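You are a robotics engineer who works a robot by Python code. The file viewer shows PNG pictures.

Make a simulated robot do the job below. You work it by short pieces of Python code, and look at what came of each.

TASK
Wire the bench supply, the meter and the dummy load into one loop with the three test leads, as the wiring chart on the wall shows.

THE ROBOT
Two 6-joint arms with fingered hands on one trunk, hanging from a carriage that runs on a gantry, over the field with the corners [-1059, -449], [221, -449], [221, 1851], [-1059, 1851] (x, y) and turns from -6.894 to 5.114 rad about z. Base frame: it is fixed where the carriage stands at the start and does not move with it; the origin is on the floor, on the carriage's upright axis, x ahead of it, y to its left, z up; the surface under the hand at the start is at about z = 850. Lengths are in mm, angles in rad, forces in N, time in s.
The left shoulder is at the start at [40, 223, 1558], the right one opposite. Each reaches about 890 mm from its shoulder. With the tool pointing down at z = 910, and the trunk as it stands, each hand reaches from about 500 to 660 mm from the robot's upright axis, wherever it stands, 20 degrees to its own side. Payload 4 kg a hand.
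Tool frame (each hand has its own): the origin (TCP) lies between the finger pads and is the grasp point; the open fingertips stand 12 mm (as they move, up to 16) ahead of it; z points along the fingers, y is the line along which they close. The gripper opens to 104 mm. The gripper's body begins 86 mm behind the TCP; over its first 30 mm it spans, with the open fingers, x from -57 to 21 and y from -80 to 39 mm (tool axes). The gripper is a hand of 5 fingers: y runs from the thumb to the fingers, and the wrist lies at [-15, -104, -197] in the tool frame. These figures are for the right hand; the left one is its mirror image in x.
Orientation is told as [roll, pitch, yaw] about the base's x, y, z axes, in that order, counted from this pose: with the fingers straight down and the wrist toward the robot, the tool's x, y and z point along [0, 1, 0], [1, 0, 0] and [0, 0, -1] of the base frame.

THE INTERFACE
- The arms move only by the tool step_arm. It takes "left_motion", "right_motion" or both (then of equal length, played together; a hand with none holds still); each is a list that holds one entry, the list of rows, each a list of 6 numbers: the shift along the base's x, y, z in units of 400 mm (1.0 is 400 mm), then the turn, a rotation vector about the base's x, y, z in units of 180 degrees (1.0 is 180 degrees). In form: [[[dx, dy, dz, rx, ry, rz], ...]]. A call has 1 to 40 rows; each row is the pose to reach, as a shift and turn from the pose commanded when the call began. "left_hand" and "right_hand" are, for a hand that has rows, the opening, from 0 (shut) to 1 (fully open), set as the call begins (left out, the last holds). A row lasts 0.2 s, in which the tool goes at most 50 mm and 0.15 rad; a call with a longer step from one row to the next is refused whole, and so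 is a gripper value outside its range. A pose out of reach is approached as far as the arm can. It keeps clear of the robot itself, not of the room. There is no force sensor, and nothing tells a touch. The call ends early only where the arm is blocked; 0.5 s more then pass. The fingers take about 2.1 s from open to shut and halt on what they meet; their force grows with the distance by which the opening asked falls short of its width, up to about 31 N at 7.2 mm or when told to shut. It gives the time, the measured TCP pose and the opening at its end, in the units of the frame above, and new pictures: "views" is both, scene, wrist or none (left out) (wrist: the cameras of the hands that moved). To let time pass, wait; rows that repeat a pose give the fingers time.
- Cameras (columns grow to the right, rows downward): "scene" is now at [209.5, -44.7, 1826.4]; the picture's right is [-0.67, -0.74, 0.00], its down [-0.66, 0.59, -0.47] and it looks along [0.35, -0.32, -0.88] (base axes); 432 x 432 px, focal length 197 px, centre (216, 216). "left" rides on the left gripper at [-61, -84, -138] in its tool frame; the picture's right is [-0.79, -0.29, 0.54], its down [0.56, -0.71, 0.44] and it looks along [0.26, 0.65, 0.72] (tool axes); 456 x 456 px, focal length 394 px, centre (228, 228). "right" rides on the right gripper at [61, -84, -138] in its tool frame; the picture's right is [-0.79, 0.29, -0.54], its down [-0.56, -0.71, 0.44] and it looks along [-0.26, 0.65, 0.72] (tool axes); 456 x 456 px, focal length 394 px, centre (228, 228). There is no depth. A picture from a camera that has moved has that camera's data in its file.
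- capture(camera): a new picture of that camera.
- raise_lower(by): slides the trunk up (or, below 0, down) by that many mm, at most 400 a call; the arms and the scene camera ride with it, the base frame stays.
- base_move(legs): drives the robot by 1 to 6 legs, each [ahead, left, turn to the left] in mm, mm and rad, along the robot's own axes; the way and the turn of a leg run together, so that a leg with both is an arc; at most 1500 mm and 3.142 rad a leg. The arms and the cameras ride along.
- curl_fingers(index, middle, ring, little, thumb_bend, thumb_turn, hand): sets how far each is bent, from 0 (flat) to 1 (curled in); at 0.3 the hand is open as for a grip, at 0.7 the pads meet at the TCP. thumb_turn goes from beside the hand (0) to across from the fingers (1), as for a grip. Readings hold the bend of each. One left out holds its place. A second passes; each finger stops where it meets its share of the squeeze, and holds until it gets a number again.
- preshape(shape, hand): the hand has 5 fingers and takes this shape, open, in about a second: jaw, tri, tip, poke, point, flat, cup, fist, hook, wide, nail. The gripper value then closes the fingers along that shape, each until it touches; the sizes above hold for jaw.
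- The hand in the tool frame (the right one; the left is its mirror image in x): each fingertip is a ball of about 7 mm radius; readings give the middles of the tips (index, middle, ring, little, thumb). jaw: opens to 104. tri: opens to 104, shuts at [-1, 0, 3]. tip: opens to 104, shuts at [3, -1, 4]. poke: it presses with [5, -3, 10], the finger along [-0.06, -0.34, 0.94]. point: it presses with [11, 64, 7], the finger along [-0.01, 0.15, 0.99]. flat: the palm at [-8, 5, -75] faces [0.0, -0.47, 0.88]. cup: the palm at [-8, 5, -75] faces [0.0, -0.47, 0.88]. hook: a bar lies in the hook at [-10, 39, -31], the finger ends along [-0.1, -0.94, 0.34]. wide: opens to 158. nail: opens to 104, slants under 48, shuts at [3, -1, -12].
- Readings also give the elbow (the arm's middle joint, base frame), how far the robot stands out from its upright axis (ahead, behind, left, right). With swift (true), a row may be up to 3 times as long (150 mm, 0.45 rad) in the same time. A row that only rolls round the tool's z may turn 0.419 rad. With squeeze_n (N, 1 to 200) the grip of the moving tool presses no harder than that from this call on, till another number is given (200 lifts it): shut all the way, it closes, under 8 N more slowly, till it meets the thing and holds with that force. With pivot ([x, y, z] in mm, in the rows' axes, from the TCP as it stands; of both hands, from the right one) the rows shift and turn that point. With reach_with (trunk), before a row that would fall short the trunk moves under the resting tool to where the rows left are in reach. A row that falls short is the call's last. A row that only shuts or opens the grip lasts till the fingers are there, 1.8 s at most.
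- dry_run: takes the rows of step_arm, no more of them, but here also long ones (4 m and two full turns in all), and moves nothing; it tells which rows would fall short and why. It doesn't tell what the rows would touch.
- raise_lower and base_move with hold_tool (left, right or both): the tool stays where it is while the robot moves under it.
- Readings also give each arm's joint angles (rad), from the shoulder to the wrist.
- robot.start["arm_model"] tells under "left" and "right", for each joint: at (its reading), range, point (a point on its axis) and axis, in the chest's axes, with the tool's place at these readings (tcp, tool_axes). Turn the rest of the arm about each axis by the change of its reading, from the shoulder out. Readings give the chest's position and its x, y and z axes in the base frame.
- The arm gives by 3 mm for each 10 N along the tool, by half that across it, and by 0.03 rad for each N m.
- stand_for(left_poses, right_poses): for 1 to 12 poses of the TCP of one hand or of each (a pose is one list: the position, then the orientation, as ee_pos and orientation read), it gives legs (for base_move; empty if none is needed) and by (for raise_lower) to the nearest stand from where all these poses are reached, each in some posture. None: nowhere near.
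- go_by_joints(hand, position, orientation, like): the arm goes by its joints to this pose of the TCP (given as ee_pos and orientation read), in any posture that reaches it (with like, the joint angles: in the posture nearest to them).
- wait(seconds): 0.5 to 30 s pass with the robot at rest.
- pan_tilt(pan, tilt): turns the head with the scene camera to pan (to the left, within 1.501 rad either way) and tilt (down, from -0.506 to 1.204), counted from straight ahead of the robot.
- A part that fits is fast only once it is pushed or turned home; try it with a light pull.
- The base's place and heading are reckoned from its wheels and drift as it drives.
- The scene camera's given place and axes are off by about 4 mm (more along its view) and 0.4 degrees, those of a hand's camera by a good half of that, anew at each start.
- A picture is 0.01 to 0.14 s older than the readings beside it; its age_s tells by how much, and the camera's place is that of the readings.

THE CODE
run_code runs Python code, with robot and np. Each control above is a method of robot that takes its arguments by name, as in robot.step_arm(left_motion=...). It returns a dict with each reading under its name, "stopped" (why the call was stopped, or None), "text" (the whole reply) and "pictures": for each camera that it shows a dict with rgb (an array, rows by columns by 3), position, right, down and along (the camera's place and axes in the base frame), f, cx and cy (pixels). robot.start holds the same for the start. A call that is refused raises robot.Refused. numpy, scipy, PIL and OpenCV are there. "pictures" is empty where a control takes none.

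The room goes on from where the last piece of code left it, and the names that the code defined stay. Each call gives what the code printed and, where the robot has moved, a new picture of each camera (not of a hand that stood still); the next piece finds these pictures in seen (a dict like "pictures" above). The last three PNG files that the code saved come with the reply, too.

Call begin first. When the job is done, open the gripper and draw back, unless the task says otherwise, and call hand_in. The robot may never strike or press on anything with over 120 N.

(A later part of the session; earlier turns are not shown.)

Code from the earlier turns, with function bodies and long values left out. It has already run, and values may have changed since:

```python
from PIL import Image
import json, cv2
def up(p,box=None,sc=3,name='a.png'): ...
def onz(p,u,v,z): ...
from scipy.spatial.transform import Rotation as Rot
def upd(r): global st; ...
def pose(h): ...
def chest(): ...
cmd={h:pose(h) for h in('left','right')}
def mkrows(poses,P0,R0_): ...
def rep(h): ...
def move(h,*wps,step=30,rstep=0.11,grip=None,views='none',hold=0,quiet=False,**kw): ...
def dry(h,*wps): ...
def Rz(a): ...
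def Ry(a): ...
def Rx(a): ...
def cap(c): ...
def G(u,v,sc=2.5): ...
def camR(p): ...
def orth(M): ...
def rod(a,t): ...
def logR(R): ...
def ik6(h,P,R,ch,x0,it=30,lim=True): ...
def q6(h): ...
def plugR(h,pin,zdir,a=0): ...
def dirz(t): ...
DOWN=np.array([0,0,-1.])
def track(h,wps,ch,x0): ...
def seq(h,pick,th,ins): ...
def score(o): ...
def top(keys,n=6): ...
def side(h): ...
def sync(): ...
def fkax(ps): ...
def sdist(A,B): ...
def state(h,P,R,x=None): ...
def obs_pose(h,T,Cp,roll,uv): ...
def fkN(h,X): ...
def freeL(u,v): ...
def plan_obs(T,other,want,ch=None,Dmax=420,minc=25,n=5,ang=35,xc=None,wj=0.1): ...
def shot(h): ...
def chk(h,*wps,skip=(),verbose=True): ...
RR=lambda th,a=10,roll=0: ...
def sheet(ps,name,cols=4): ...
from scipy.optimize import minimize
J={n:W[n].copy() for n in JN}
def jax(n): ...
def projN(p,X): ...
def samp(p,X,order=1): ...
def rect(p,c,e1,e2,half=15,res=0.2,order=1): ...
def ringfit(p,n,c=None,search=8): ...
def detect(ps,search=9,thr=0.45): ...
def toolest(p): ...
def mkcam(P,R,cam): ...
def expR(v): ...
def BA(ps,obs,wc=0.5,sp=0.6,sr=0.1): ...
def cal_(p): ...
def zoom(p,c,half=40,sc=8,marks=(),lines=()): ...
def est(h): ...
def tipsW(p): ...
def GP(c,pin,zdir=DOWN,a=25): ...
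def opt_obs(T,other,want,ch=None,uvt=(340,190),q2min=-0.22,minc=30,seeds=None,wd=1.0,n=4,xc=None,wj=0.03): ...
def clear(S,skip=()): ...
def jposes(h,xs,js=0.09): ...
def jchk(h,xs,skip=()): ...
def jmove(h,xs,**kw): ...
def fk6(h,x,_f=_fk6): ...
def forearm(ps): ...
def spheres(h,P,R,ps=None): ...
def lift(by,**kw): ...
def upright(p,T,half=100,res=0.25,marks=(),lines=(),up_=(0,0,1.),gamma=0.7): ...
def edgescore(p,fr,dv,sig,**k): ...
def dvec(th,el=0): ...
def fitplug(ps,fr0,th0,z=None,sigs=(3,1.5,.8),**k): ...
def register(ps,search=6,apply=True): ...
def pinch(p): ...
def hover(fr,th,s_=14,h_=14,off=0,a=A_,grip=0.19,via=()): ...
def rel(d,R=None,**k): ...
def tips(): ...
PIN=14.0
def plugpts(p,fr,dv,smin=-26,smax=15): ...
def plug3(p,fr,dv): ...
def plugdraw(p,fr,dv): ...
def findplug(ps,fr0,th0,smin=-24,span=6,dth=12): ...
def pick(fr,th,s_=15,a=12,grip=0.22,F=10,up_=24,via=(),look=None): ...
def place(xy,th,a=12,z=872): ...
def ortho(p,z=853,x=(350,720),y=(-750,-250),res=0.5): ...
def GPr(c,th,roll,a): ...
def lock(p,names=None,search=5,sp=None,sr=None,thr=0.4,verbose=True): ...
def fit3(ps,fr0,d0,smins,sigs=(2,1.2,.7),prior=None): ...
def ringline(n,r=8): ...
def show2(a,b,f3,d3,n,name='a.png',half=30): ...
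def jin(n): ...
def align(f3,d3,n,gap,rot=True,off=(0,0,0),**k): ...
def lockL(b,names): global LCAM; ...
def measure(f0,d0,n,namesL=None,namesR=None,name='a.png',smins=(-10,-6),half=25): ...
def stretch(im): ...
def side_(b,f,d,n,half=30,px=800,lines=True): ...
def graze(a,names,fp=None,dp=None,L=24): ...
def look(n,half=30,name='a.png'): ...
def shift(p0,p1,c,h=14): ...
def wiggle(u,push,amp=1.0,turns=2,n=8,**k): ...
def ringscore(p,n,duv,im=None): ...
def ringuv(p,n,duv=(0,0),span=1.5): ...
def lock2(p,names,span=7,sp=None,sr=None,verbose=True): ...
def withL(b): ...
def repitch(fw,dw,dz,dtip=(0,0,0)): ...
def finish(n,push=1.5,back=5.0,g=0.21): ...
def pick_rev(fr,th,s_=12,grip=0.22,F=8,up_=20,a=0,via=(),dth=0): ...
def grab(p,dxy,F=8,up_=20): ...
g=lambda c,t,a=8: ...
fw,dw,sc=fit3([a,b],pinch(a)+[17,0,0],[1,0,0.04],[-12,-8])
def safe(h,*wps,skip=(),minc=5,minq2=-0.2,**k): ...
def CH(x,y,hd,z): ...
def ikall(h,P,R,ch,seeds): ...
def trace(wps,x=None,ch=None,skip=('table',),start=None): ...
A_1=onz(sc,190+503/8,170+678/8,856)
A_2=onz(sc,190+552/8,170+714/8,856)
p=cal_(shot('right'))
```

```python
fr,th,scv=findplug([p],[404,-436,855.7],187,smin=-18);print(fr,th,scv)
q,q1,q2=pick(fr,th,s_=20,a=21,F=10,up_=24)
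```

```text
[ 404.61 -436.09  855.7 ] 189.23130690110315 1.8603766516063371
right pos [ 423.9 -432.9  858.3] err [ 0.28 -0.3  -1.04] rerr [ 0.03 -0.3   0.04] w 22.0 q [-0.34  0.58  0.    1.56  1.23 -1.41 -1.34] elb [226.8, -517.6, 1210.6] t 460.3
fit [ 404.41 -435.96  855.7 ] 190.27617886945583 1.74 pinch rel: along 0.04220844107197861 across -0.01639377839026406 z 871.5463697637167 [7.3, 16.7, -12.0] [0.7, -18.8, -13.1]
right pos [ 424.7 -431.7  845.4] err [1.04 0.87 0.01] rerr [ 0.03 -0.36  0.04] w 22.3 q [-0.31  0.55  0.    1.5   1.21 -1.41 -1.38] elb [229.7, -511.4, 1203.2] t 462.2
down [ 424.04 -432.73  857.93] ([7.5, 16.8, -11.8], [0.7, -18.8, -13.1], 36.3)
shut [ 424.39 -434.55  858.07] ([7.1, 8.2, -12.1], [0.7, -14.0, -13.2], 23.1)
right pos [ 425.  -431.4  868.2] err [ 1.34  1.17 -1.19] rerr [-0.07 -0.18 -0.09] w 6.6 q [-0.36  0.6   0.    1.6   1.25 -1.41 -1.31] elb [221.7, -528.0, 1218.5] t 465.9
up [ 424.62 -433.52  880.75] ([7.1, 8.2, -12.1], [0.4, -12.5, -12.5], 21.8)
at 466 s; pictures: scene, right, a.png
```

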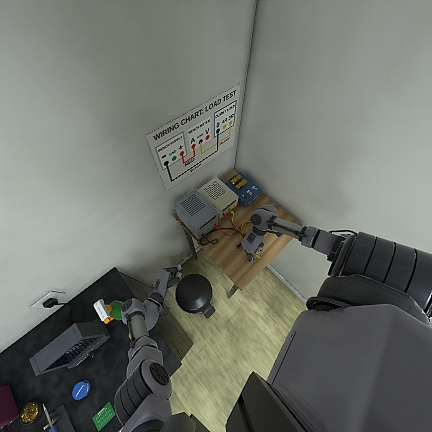

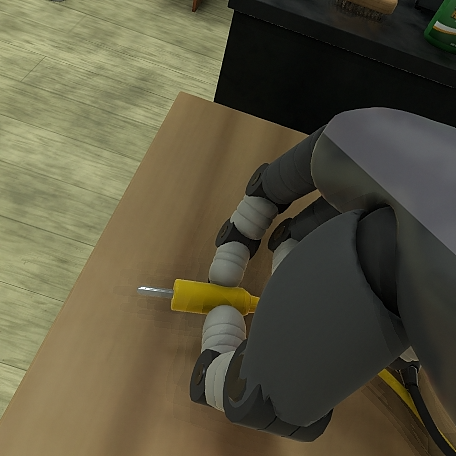

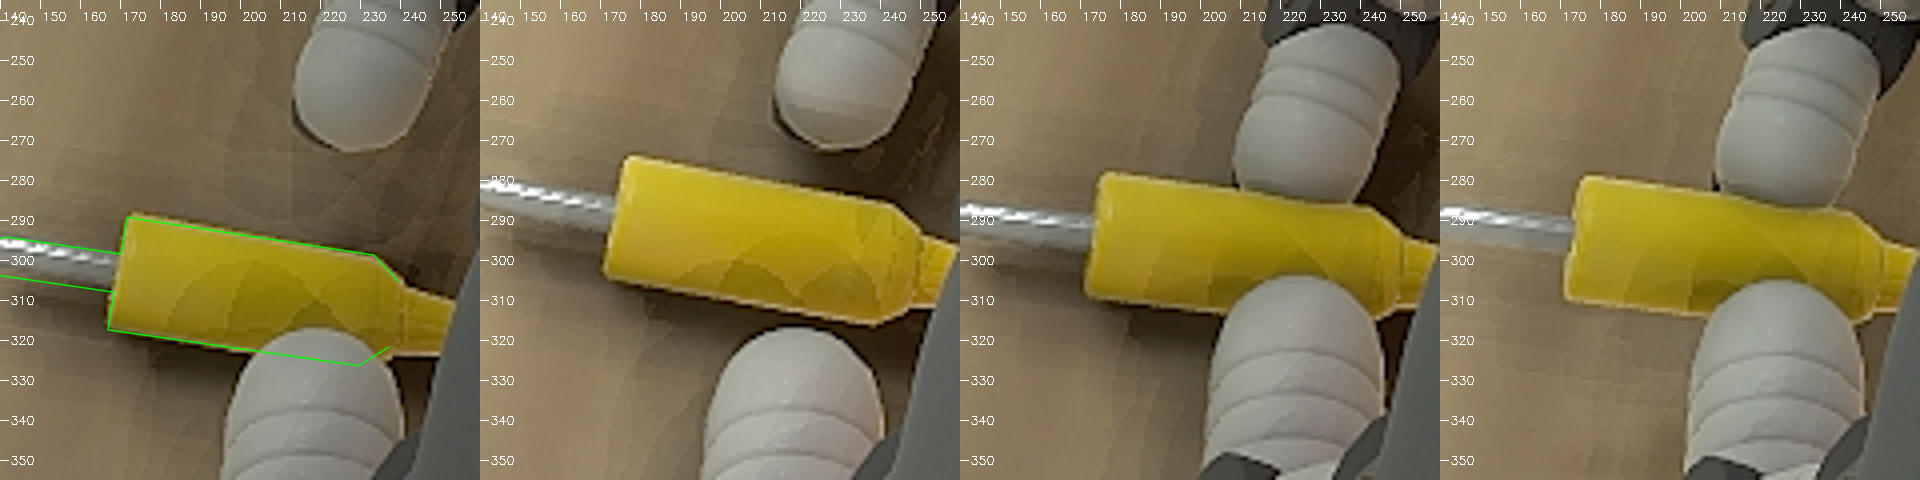

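```python
fT=np.array([22.5,-8.8,-4.2]);dT=np.array([0.89,-0.31,0.34]);dT/=np.linalg.norm(dT)
def GPp(c,psi,pitch,a=21):
    # pitch 0: pin level (heading psi+180), 90: pin down
    t=np.radians(pitch);h_=dirz(psi)
    return GP(c,-np.cos(t)*h_+np.sin(t)*DOWN,np.cos(t)*DOWN+np.sin(t)*h_,a)
W=[GP([440,-480,880],dirz(180),DOWN,21),GP([470,-540,885],dirz(160),DOWN,21),GP([520,-560,920],dirz(130),DOWN,21),GP([560,-570,940],dirz(100),DOWN,21),GP([580,-580,950],dirz(80),DOWN,21),GPp([600,-600,960],-100,30),GPp([620,-640,965],-90,60),GPp([640,-670,965],-80,90),GPp([667,-696,950],-70,90),GPp([667,-696,919],-62,90)]
trace(W)
```

```text
[ 439. -480.  866.] [-0.36  0.72  1.47  1.43 -1.3  -1.32] m 0.63 dq 0.05 (67.446, 'wally', 13) elb [ 238. -555. 1238.] oth 297
[ 470. -539.  871.] [-0.35  0.84  1.28  1.7  -1.12 -1.26] m 0.75 dq 0.05 (12.595, 'wally', 13) elb [ 257. -582. 1266.] oth 357
[ 520. -559.  906.] [-0.51  1.    1.41  1.91 -0.71 -0.86] m 0.64 dq 0.05 (12.063, 'wally', 5) elb [ 250. -617. 1315.] oth 383
[ 560. -569.  926.] [-0.66  1.01  1.62  1.33 -0.29  0.14] m 0.49 dq 0.18 (13.815, 'wally', 5) elb [ 226. -624. 1328.] oth 401
[ 581. -579.  936.] [-0.67  0.89  1.62  0.47 -0.3   1.13] m 0.48 dq 0.18 (42.269, 'wally', 13) elb [ 201. -605. 1303.] oth 410
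[ 599. -606.  948.] [-0.5   0.72  1.66 -0.08 -0.79  1.1 ] m 0.49 dq 0.1 (37.887, 'wally', 13) elb [ 205. -564. 1251.] oth 354
[ 620. -651.  958.] [-0.37  0.58  1.45 -0.63 -0.8   0.92] m 0.67 dq 0.06 (53.002, 'meter', 7) elb [ 219. -521. 1213.] oth 344
[ 643. -683.  964.] [-0.25  0.54  1.05 -1.48 -0.77  1.28] m 0.79 dq 0.09 (48.574, 'load', 7) elb [ 246. -502. 1198.] oth 339
[ 672. -709.  949.] [-0.18  0.63  0.83 -1.86 -0.61  1.7 ] m 0.8 dq 0.16 (33.197, 'wally', 0) elb [ 276. -523. 1212.] oth 384
[ 674. -708.  918.] [-0.1   0.64  0.63 -2.33 -0.63  2.11] m 0.54 dq 0.16 (2.574, 'load', 7) elb [ 300. -522. 1215.] oth 406
at 466 s; pictures: none, as the robot has not moved
```

```python
f1,t1,s1=fitplug([q1],fr,th,z=855.7,sigs=(1.5,.8),smin=-12);fT1=q1['Re'].T@(f1-q1['Pe']);dT1=q1['Re'].T@dirz(t1);print(f1,t1,s1,fT1,dT1)
rel([0,0,0],grip=0,squeeze_n=13,hold=2,quiet=True)
safe('right',GP([440,-480,880],dirz(182),DOWN,21),GP([460,-525,885],dirz(170),DOWN,21),skip=('table',),step=12,rstep=0.06,hold=1)
up(cap('scene'),(190,170,310,290),6,'a.png');i1=np.asarray(Image.open('a.png'))
safe('right',GP([500,-520,930],dirz(160),DOWN,21),skip=('table',),step=12,rstep=0.06,hold=2)
up(cap('scene'),(190,170,310,290),6,'a.png');i2=np.asarray(Image.open('a.png'))
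Image.fromarray(np.hstack([i1,i2])).save('a.png')
a=cal_(shot('right'));b=withL(shot('left'));Image.fromarray(np.asarray(b['rgb'])).resize((912,912),Image.BICUBIC).save('b.png');print(tips())
```

```text
[ 405.7  -437.76  855.7 ] 193.3112216383788 1.706815972753258 [20.23 -7.21 -3.7 ] [ 0.89 -0.3   0.35]
chk (25.419, 'wally', 13) margin 0.65 other 275 q2min 0.66 [-0.34  0.81  1.33  1.6  -1.22 -1.32]
right pos [ 460.5 -523.3  871.1] err [ 1.09  1.19 -0.24] rerr [-0.11 -0.4   0.25] w 5.1 q [-0.33  0.81  0.    1.33  1.59 -1.22 -1.32] elb [254.9, -574.6, 1256.2] t 469.2
chk (24.906, 'wally', 13) margin 0.76 other 333 q2min 0.85 [-0.39  0.93  1.47  1.72 -1.08 -1.09]
right pos [ 500.5 -519.5  914.8] err [ 1.   -0.1  -1.54] rerr [-0.12 -0.28  0.22] w 6.0 q [-0.38  0.92  0.    1.46  1.7  -1.1  -1.1 ] elb [261.3, -599.1, 1289.0] t 471.0
([7.1, 8.2, -12.1], [1.3, -12.2, -12.9], 21.2)
at 471 s; pictures: scene, right, a.png, b.png
```

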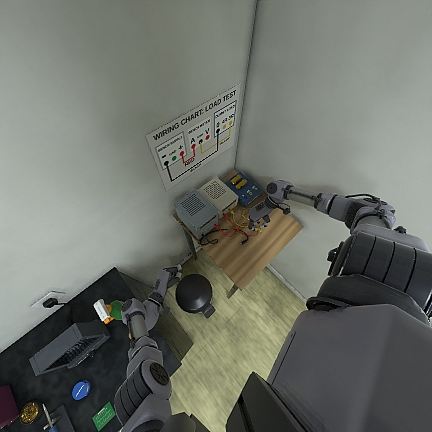

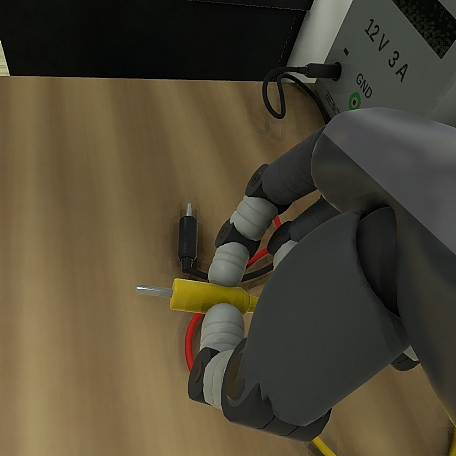

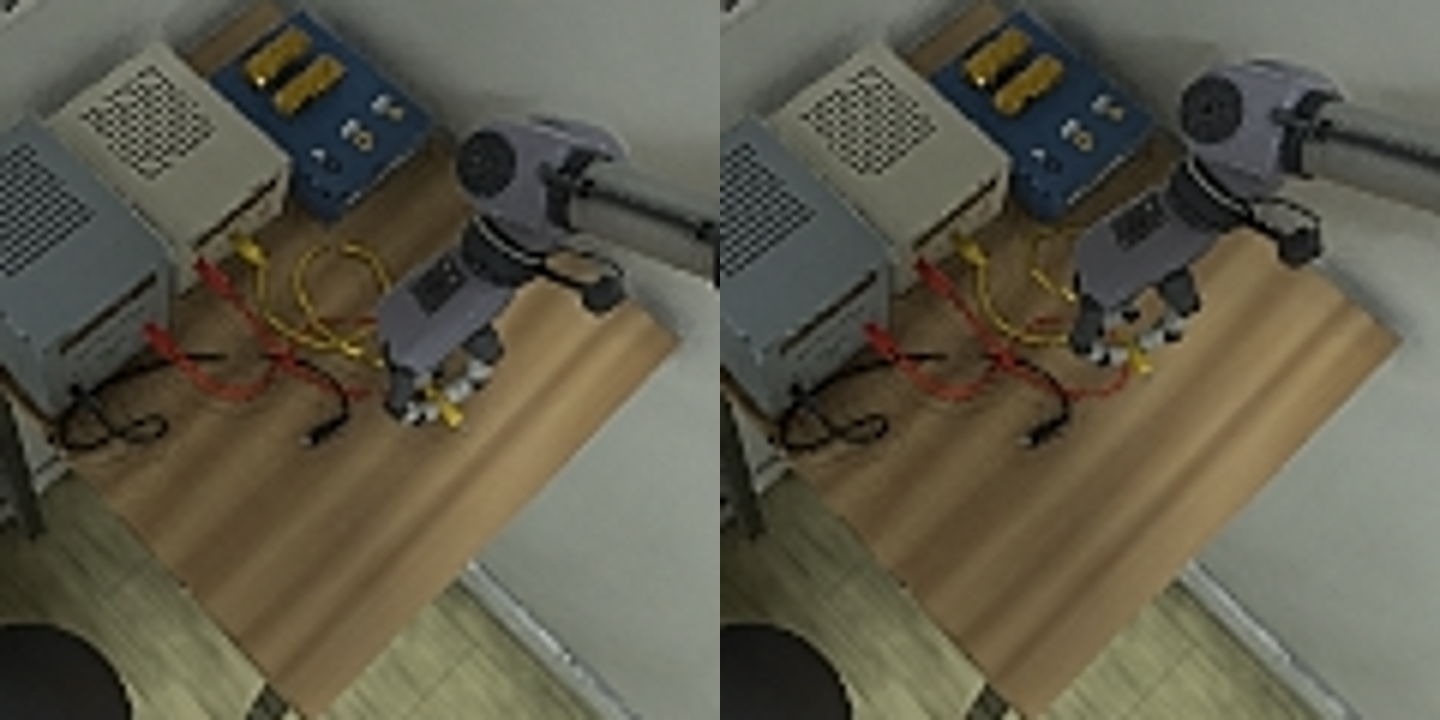

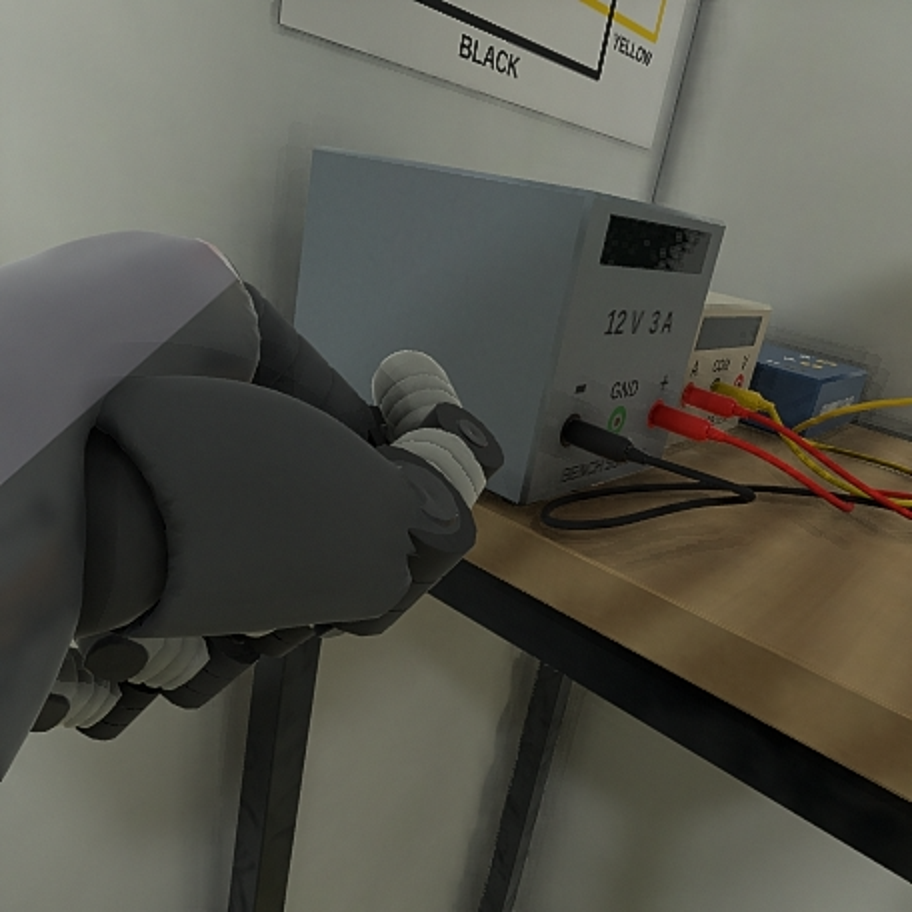

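```python
def snap(name='a.png'):
    up(cap('scene'),(190,160,310,280),6,name);i1=np.asarray(Image.open(name).convert('RGB'))
    b=shot('left');i2=np.asarray(Image.fromarray(np.asarray(b['rgb'])[90:290,256:456]).resize((720,720),Image.BICUBIC))
    Image.fromarray(np.hstack([i1,i2])).save(name)
W=[GP([530,-530,945],dirz(135),DOWN,21),GPp([570,-560,960],-70,12),GPp([595,-590,965],-85,30)]
trace(W);safe('right',*W,skip=('table',),step=12,rstep=0.06,hold=1);snap();print(tips())
```

```text
[ 530. -529.  931.] [-0.54  1.05  1.56  1.83 -0.7  -0.75] m 0.61 dq 0.06 (38.36, 'wally', 5) elb [ 254. -625. 1328.] oth 352
[ 571. -562.  946.] [-0.71  1.    1.72  0.82 -0.31  0.39] m 0.44 dq 0.17 (40.697, 'wally', 5) elb [ 218. -625. 1331.] oth 386
[ 596. -596.  953.] [-0.6   0.81  1.69 -0.01 -0.59  0.96] m 0.45 dq 0.19 (47.202, 'wally', 13) elb [ 198. -586. 1278.] oth 368
chk (38.338, 'wally', 5) margin 0.44 other 338 q2min 0.81 [-0.6   0.81  1.69 -0.01 -0.59  0.96]
right pos [ 596.5 -597.   951.4] err [ 0.56 -0.81 -1.43] rerr [-0.17 -0.35 -0.14] w 4.9 q [-0.58  0.79  0.    1.68 -0.02 -0.59  0.95] elb [196.1, -584.1, 1275.6] t 476.4
([6.3, 7.3, -12.1], [0.0, -13.3, -12.5], 21.5)
at 476 s; pictures: scene, right, a.png
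```

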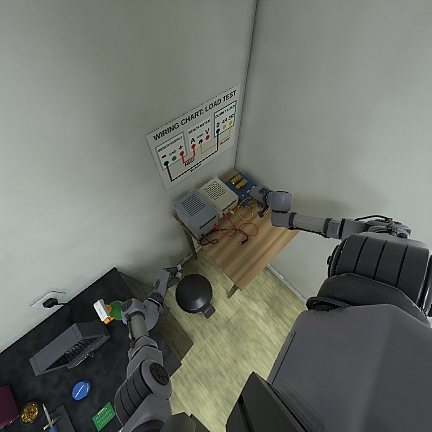

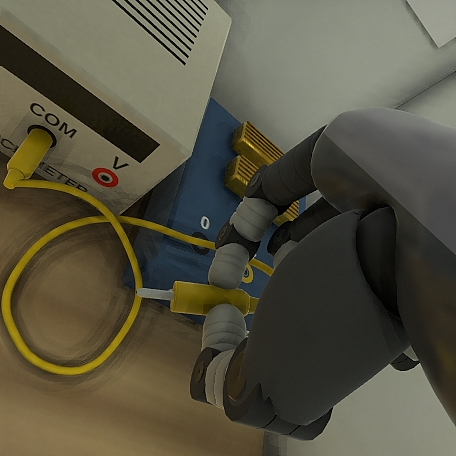

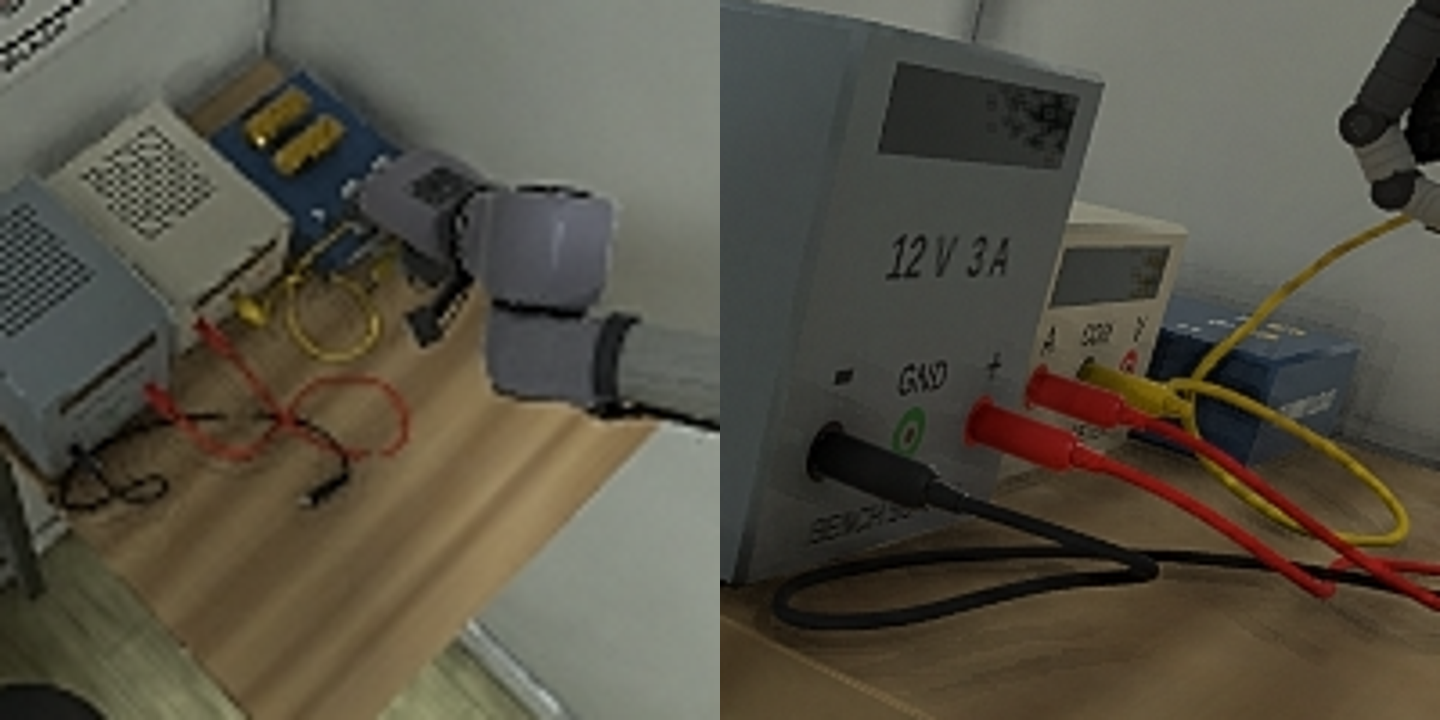

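```python
W=[GPp([610,-635,972],-85,60),GPp([635,-665,975],-78,90)]
trace(W);safe('right',*W,skip=('table',),step=12,rstep=0.06,hold=2);snap();print(tips());a=cal_(shot('right'))
fp=a['Pe']+a['Re']@fT1;dp=a['Re']@dT1
Image.fromarray(zoom(a,(170,290),110,4,lines=plugdraw(a,fp,dp)+[l for n_ in('0','4R','8R') for l in ringline(a,n_)])).save('b.png')
```

```text
[ 611. -646.  965.] [-0.45  0.63  1.51 -0.64 -0.75  0.95] m 0.57 dq 0.07 (56.302, 'meter', 7) elb [ 202. -538. 1228.] oth 351
[ 638. -678.  974.] [-0.3   0.56  1.12 -1.45 -0.77  1.26] m 0.72 dq 0.09 (58.574, 'load', 7) elb [ 233. -511. 1204.] oth 344
chk (56.303, 'meter', 7) margin 0.58 other 344 q2min 0.56 [-0.3   0.56  1.12 -1.45 -0.77  1.26]
right pos [ 640.1 -678.   974.7] err [1.87 0.28 0.37] rerr [-0.21  0.29 -0.07] w 5.1 q [-0.29  0.55  0.    1.11 -1.46 -0.76  1.26] elb [233.8, -506.7, 1205.3] t 480.5
([6.3, 7.3, -12.1], [1.1, -13.1, -12.7], 21.1)
Traceback (most recent call last):
  File "code114", line 4, in <module>
    Image.fromarray(zoom(a,(170,290),110,4,lines=plugdraw(a,fp,dp)+[l for n_ in('0','4R','8R') for l in ringline(a,n_)])).save('b.png')
                                                                                                        ~~~~~~~~^^^^^^
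  File "code50", line 35, in ringline
    e1,e2=jax(n);return [J[n]+r*(np.cos(a)*e1+np.sin(a)*e2) for a in np.linspace(0,2*np.pi,33)]
                         ~^^^
TypeError: unhashable type: 'dict'
at 481 s; pictures: scene, right, a.png
```

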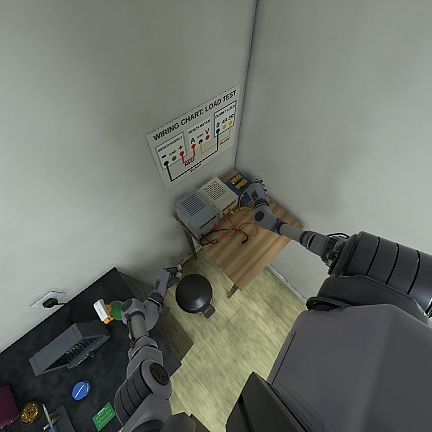

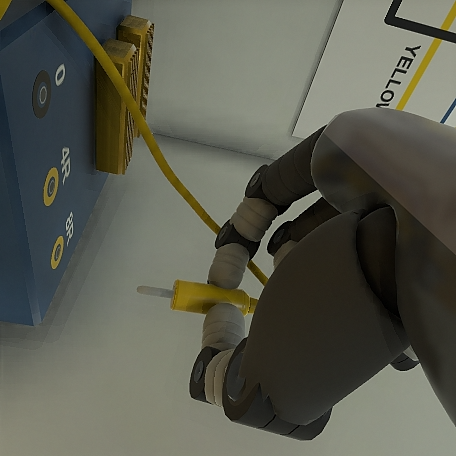

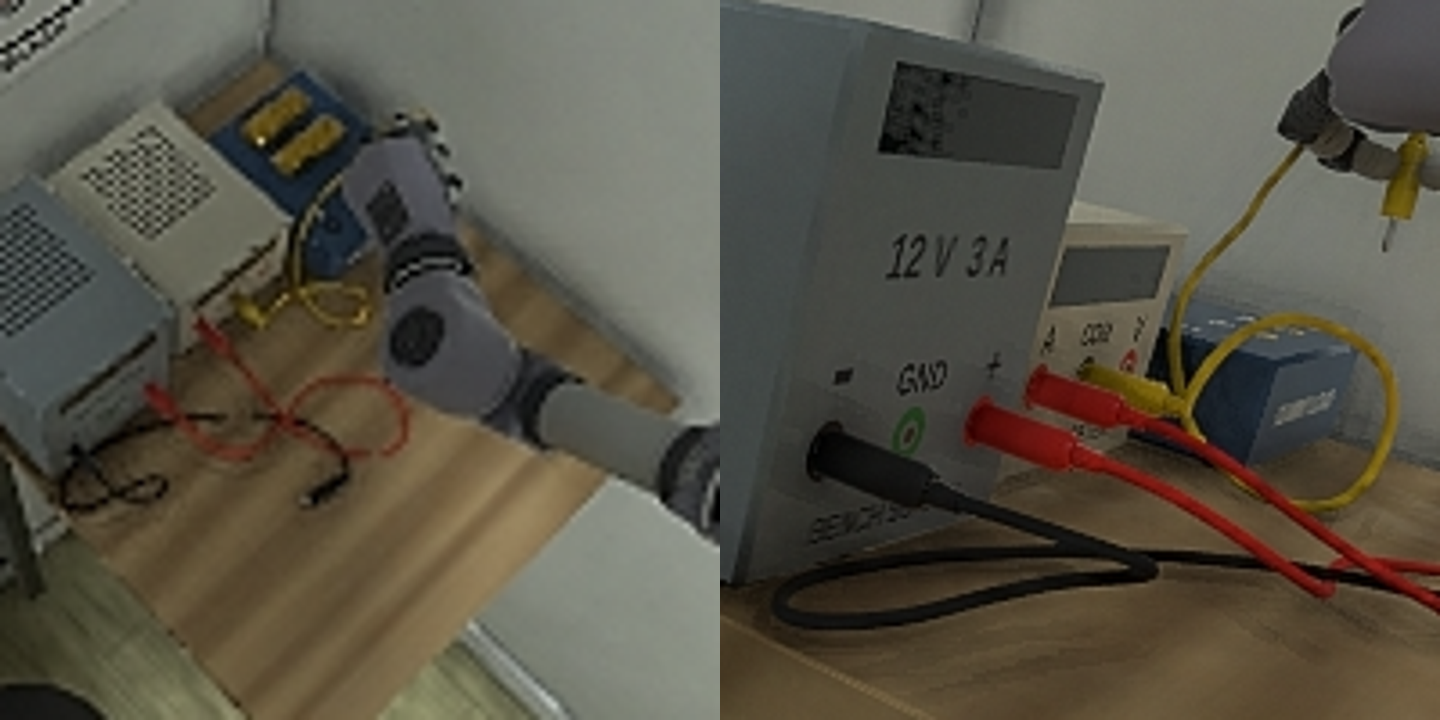

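```python
a0=a;a=lock2(a0,['0','4R','8R'],span=5);b=lock2(withL(shot('left')),['gnd','V'],span=3)
fp=a['Pe']+a['Re']@fT1;dp=a['Re']@dT1;print(fp,dp)
fw,dw,s=fit3([a,b],fp,dp,[-12,-16]);print(fw,dw,s,a['Re'].T@(fw-a['Pe']),a['Re'].T@dw)
def ov(p,f,d,c,half,sc): return zoom(p,tuple(np.round(projN(p,c)).astype(int)),half,sc,lines=plugdraw(p,f,d))
Image.fromarray(np.hstack([cv2.resize(x,(480,480)) for x in[ov(a,fp,dp,fp,48,5),ov(a,fw,dw,fp,48,5),ov(b,fp,dp,fp,16,15),ov(b,fw,dw,fp,16,15)]])).save('a.png')
```

```text
lock2 right [ 0.18 -2.35  0.75 -0.04 -0.01  0.04] [('0', 40, [-0.1, 0.0]), ('4R', 87, [0.2, 0.1]), ('8R', 92, [-0.0, -0.1])]
lock2 left [ 0.04 -0.    0.13  0.02 -0.01 -0.02] [('gnd', 22, [-0.0, -0.0]), ('V', 22, [0.0, 0.0])]
[ 635.21 -670.41  955.97] [-0.07 -0.01 -1.  ]
[ 634.32 -669.35  955.8 ] [-0.04  0.   -1.  ] 1.4915981087797443 [20.66 -7.96 -4.79] [ 0.9  -0.26  0.34]
at 481 s; pictures: a.png
```

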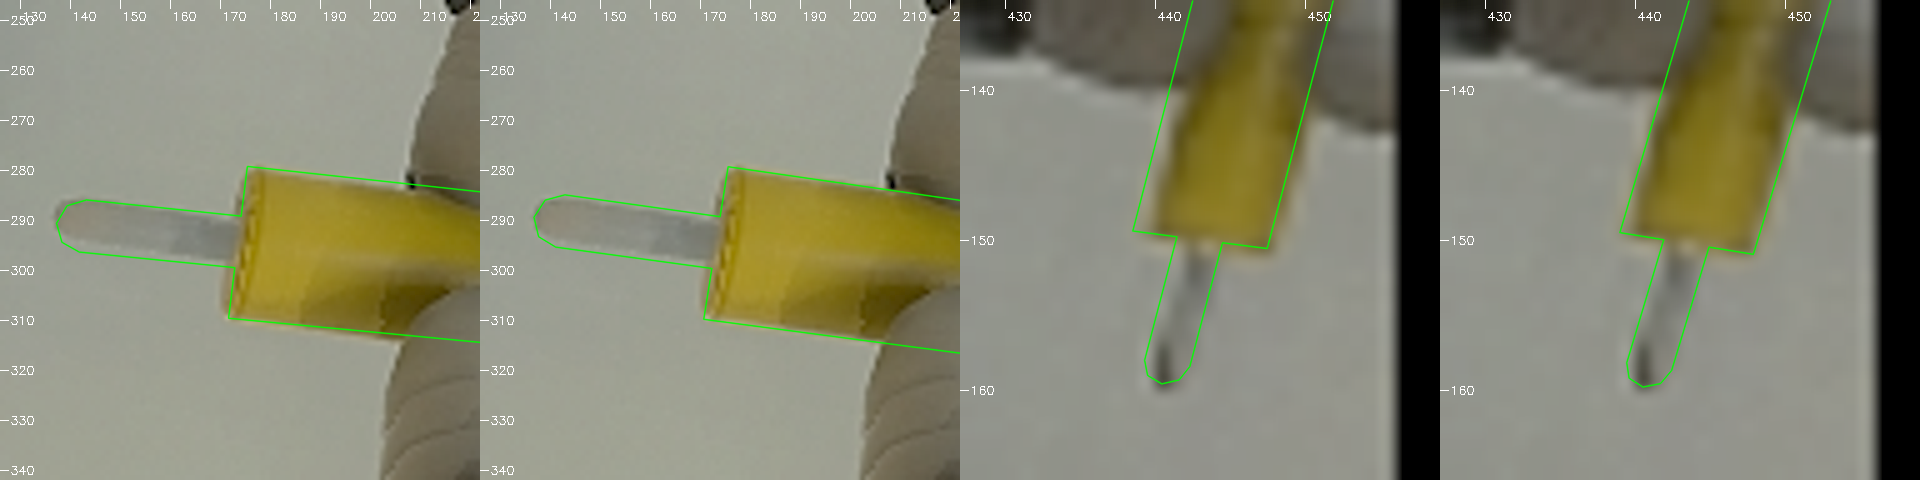

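```python
fT=0.4*fT1+0.6*(a['Re'].T@(fw-a['Pe']));dT=0.35*dT1+0.65*(a['Re'].T@dw);dT/=np.linalg.norm(dT);print(fT,dT)
def topose(n,gap,psi,off=(0,0,0)):
    R=GP([0,0,0],DOWN,dirz(psi),21)[1];R=Rot.align_vectors([DOWN],[R@dT])[0].as_matrix()@R
    return J[n]+[0,0,gap]+np.array(off)-R@(fT+PIN*dT),R
def look2(n,names=('0','4R','8R'),span=3,name='a.png',**k):
    a0=cal_(shot('right'));a=lock2(a0,list(names),span=span,sp=1.5,**k);b=withL(shot('left'))
    fp=a['Pe']+a['Re']@fT;dp=a['Re']@dT;e=fp+PIN*dp-J[n];print('tip-jack',e,'dir',dp.round(3),'kin',a0['Pe']+a0['Re']@(fT+PIN*dT)-J[n],tips())
    L=plugdraw(a,fp,dp)+[[projN(a,X) for X in ringline(k_,r)] for k_ in names for r in(8,2.2)]+[[projN(a,J[n]),projN(a,J[n]+[0,0,e[2]])]]
    c=projN(a,J[n]+[0,0,e[2]/2+4]);Lb=plugdraw(b,fp,dp)+[[projN(b,X) for X in ringline(k_,8)] for k_ in names]
    Image.fromarray(np.hstack([zoom(a,c,64,5,lines=L),zoom(a,c,64,5),zoom(b,projN(b,J[n]+[0,0,e[2]/2+8]),32,10,lines=Lb)])).save(name)
    return a,b,e
OFF=np.array([0,2.0,-0.5])
w=topose('8R',25,-66,OFF);trace([w]);safe('right',w,skip=('table',),step=10,rstep=0.05,hold=3)
a,b,e=look2('8R')
```

```text
[20.49 -7.66 -4.35] [ 0.9  -0.28  0.35]
[ 674. -704.  957.] [-0.21  0.66  0.85 -1.98 -0.63  1.85] m 0.81 dq 0.17 (37.472, 'wally', 0) elb [ 271. -532. 1219.] oth 394
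chk (37.472, 'wally', 0) margin 0.81 other 360 q2min 0.59 [-0.21  0.66  0.85 -1.98 -0.63  1.85]
right pos [ 675.7 -703.5  953.7] err [ 2.13  0.45 -2.84] rerr [-0.02 -0.24  0.09] w 5.1 q [-0.19  0.65  0.    0.83 -2.01 -0.63  1.86] elb [272.8, -532.2, 1216.7] t 482.2
lock2 right [ 1.35 -1.39  1.11 -0.09 -0.01  0.04] [('0', 31, [-0.1, -0.0]), ('4R', 74, [0.3, 0.1]), ('8R', 76, [-0.0, -0.1])]
tip-jack [ 3.04  1.2  23.13] dir [ 0. -0. -1.] kin [ 1.7   2.64 22.03] ([6.3, 7.3, -12.1], [1.4, -11.9, -12.7], 19.8)
at 482 s; pictures: scene, right, a.png
```

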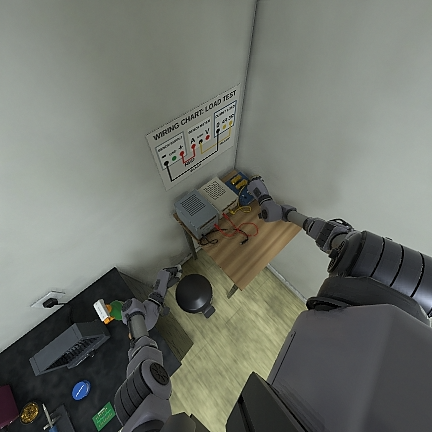

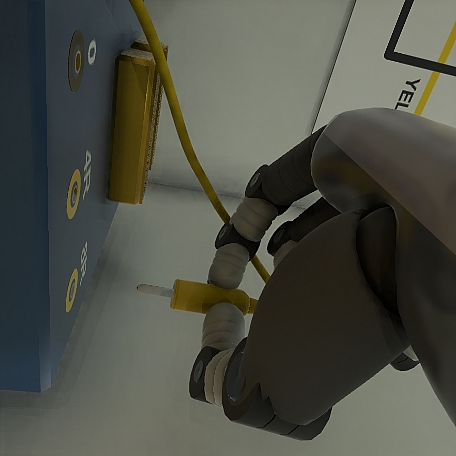

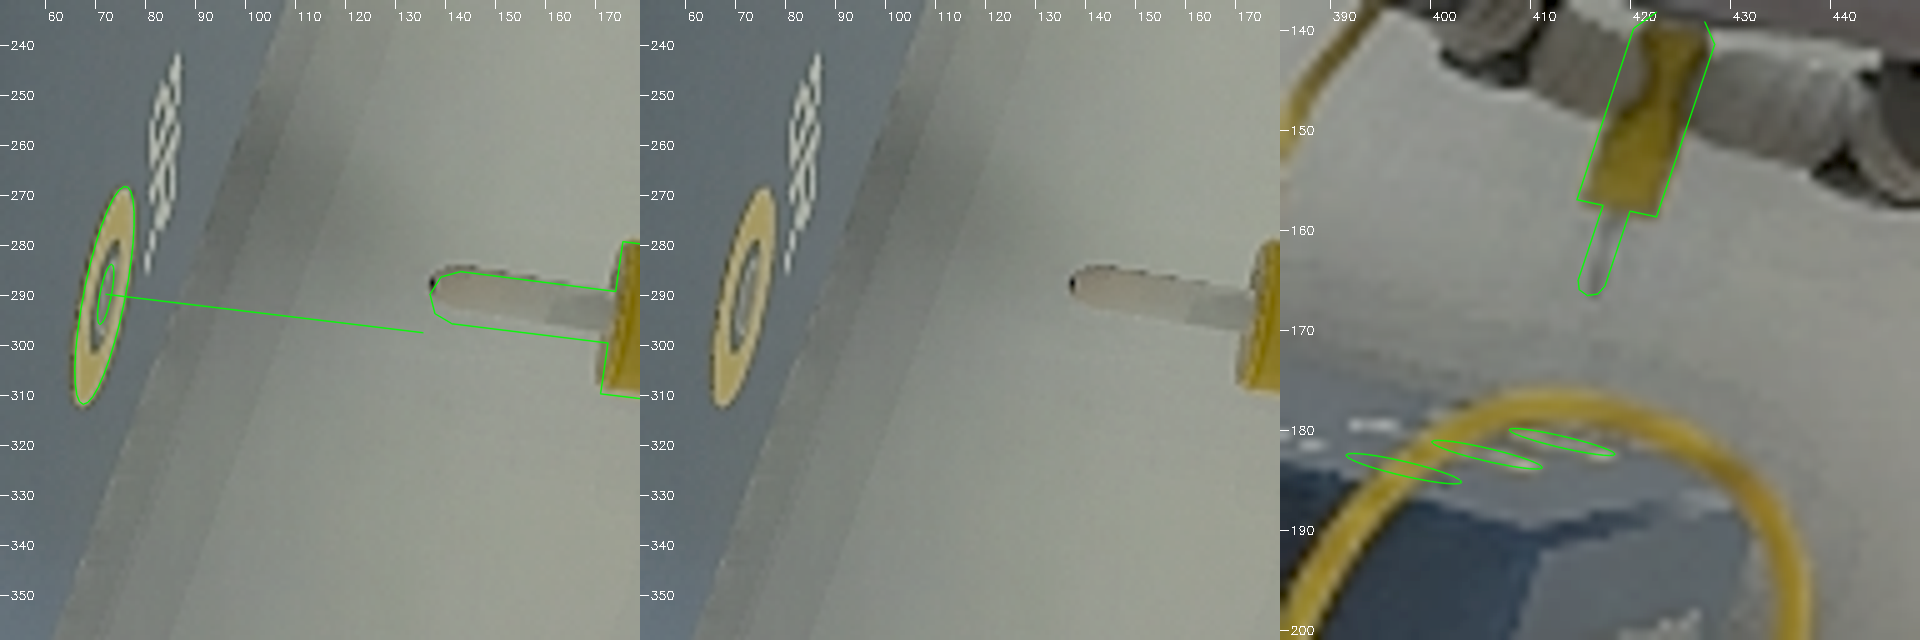

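```python
def refit(a,smin=-12,apply=True):
    global fT,dT
    f0=a['Pe']+a['Re']@fT;d0=a['Re']@dT;v=f0-a['position'];v/=np.linalg.norm(v);e1=np.cross(d0,v);e1/=np.linalg.norm(e1)
    def un(y):
        d=d0+np.radians(y[2])*e1;return f0+y[0]*e1+y[1]*d0,d/np.linalg.norm(d)
    x=np.zeros(3)
    for sig in(1.5,.8):
        x=minimize(lambda y:-edgescore(a,*un(y),sig,smin=smin),x,method='Nelder-Mead',options=dict(xatol=.02,fatol=1e-4,initial_simplex=np.vstack([x,x+np.diag([.5,.5,2])]))).x
    f,d=un(x);print('refit',x)
    if apply:fT=a['Re'].T@(f-a['Pe']);dT=a['Re'].T@d
    return f,d
f,d=refit(a);print(f+PIN*d-J['8R'],d)
align(f,d,'8R',10,hold=4);a,b,e=look2('8R')
```

```text
refit [-0.35  0.21 -1.98]
[ 3.59  1.82 22.92] [ 0.03  0.02 -1.  ]
right pos [ 671.9 -704.5  944.2] err [1.01 0.42 0.43] rerr [-0.24  0.03 -0.04] w 5.2 q [-0.17  0.64  0.    0.78 -2.05 -0.64  1.86] elb [280.9, -523.9, 1213.0] t 483.7
lock2 right [ 1.35 -1.86  1.25 -0.24 -0.    0.  ] [('0', 16, [-0.2, 0.0]), ('4R', 72, [0.3, -0.0]), ('8R', 70, [-0.0, 0.0])]
tip-jack [-0.82 -1.32 12.11] dir [-0.   -0.01 -1.  ] kin [-2.17  0.68 10.91] ([6.3, 7.3, -12.1], [1.4, -11.9, -12.7], 19.8)
at 484 s; pictures: scene, right, a.png
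```

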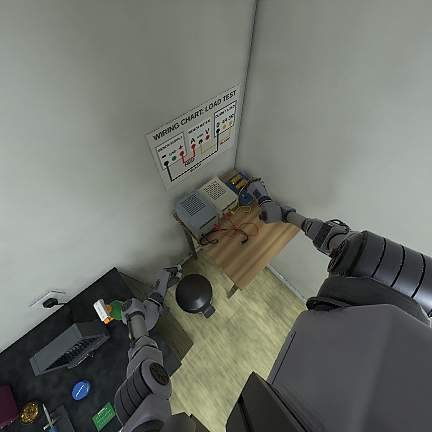

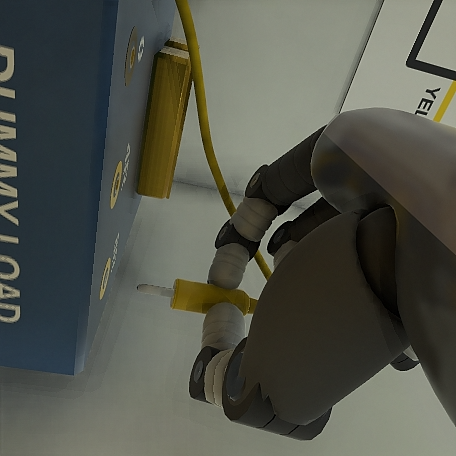

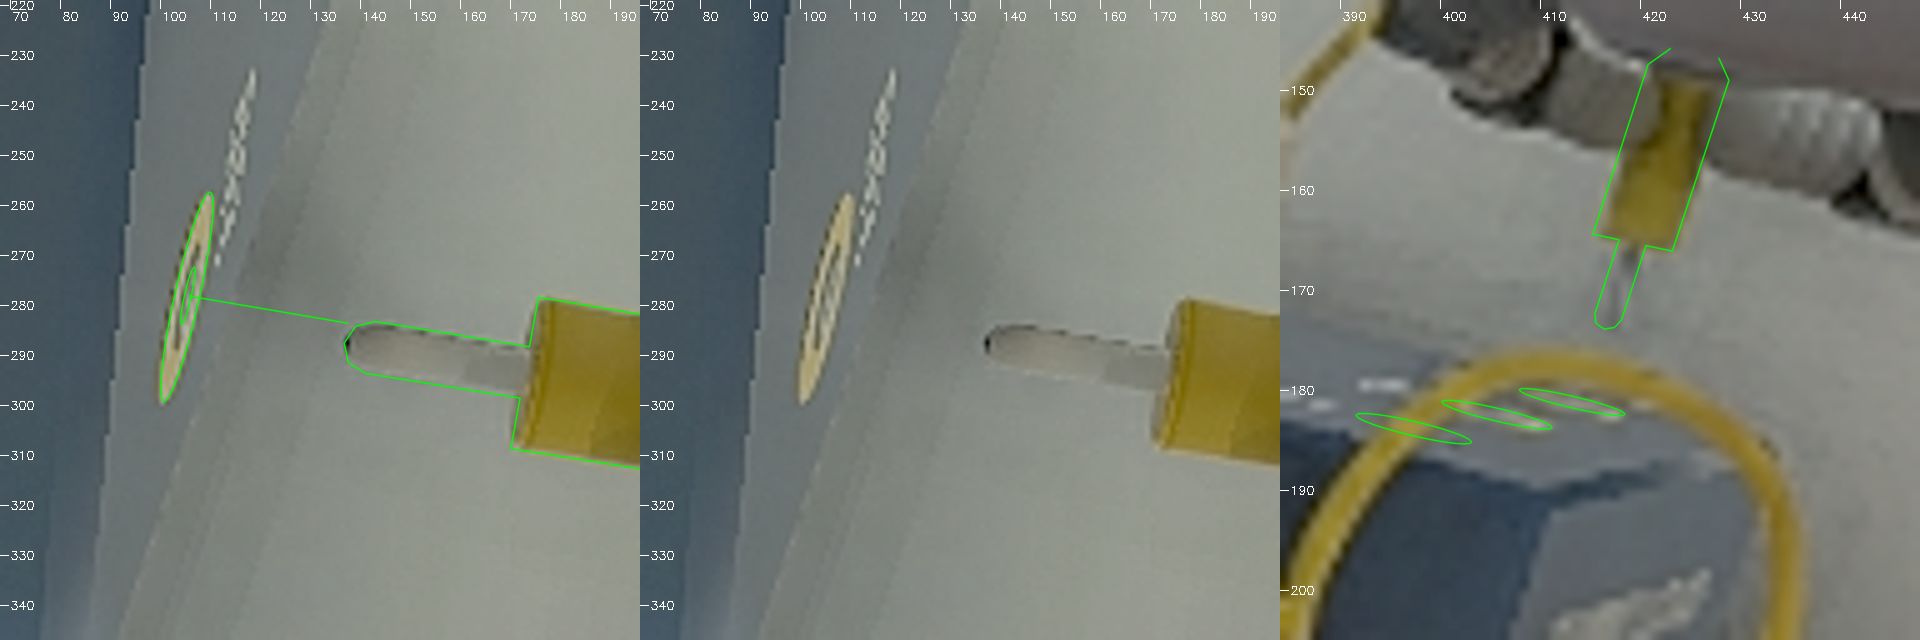

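```python
rel([-e[0],-e[1],-(e[2]-3.5)],step=2.5,hold=4);a,b,e=look2('8R',names=('4R','8R'))
```

```text
right pos [ 671.8 -703.8  935.6] err [ 0.09 -0.2   0.45] rerr [-0.24  0.04 -0.15] w 5.2 q [-0.13  0.62  0.    0.72 -2.11 -0.65  1.9 ] elb [285.2, -523.0, 1210.6] t 485.4
lock2 right [ 0.28 -1.26  0.95 -0.06 -0.    0.01] [('4R', 59, [-0.1, 0.0]), ('8R', 45, [0.1, -0.0])]
tip-jack [-1.8   0.16  3.26] dir [-0. -0. -1.] kin [-2.08  1.46  2.32] ([6.3, 7.3, -12.1], [1.4, -11.9, -12.7], 19.8)
at 485 s; pictures: scene, right, a.png
```

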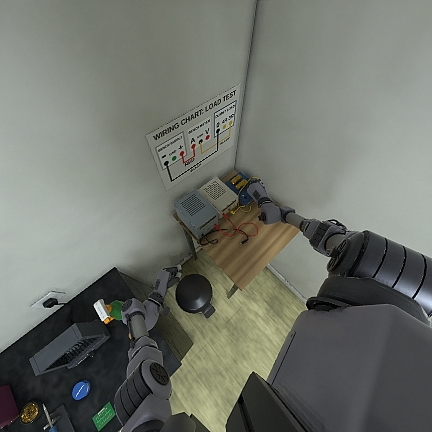

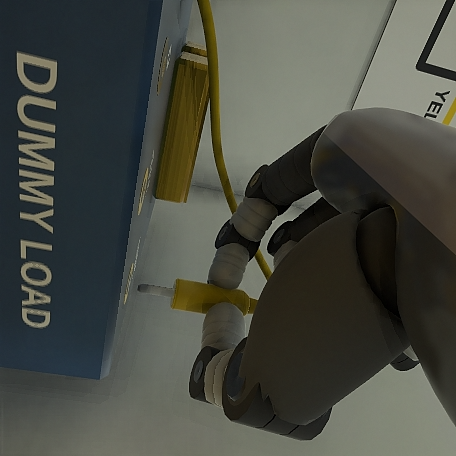

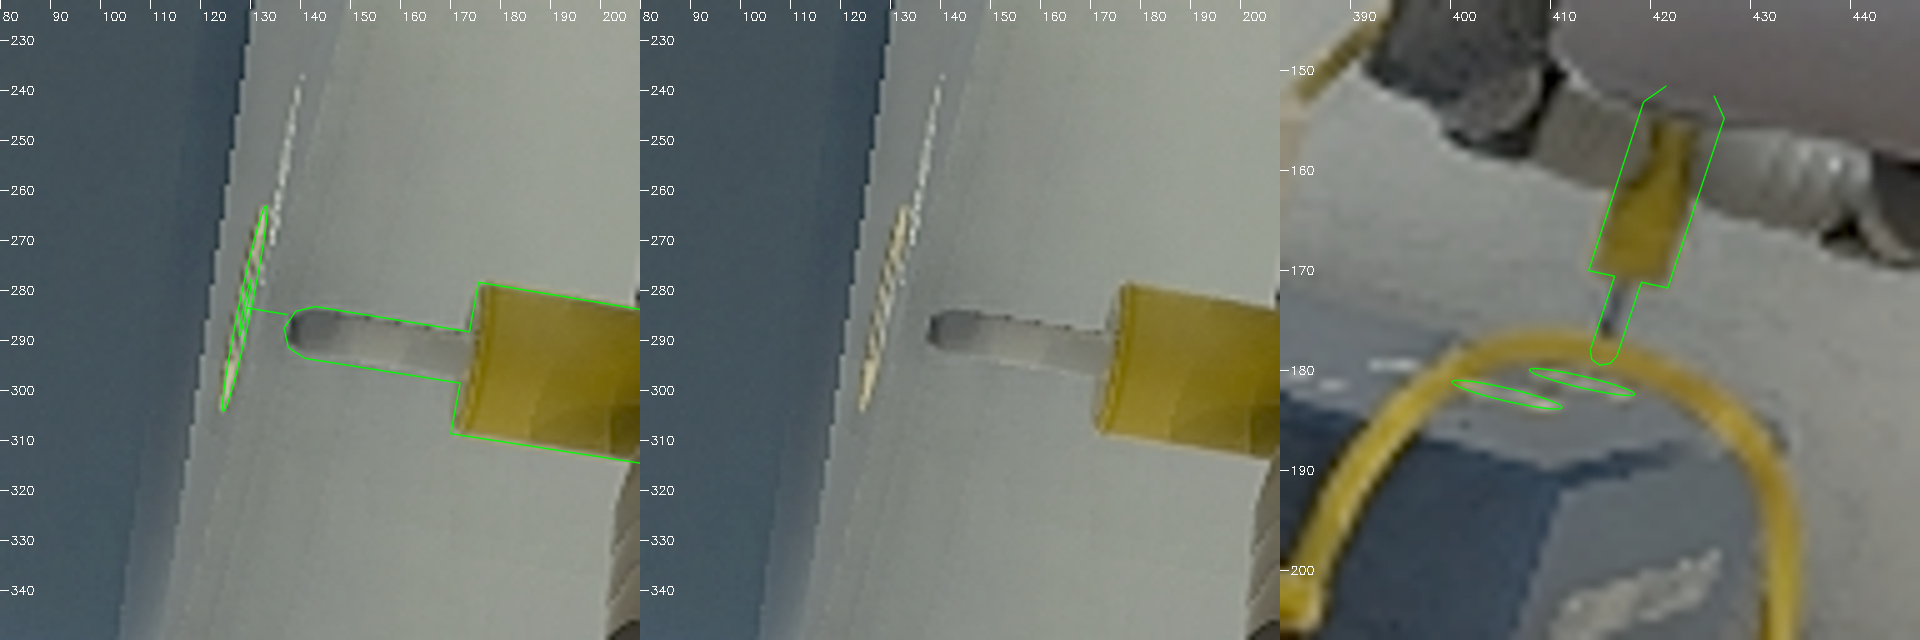

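```python
rel([1.2,0.3,-2.0],step=1,hold=4);a,b,e=look2('8R',names=('4R','8R'),span=2)
```

```text
right pos [ 673.  -702.3  933.3] err [0.09 1.   0.15] rerr [-0.24  0.04 -0.15] w 5.2 q [-0.12  0.62  0.    0.71 -2.12 -0.65  1.91] elb [288.6, -514.3, 1211.0] t 486.9
lock2 right [-2.33  0.27  1.12 -0.02  0.01 -0.01] [('4R', 44, [-0.0, -0.0]), ('8R', 33, [0.0, 0.0])]
tip-jack [-3.4   2.72  1.19] dir [-0. -0. -1.] kin [-1.07  2.46  0.07] ([6.3, 7.3, -12.1], [1.4, -11.9, -12.7], 19.8)
at 487 s; pictures: scene, a.png
```

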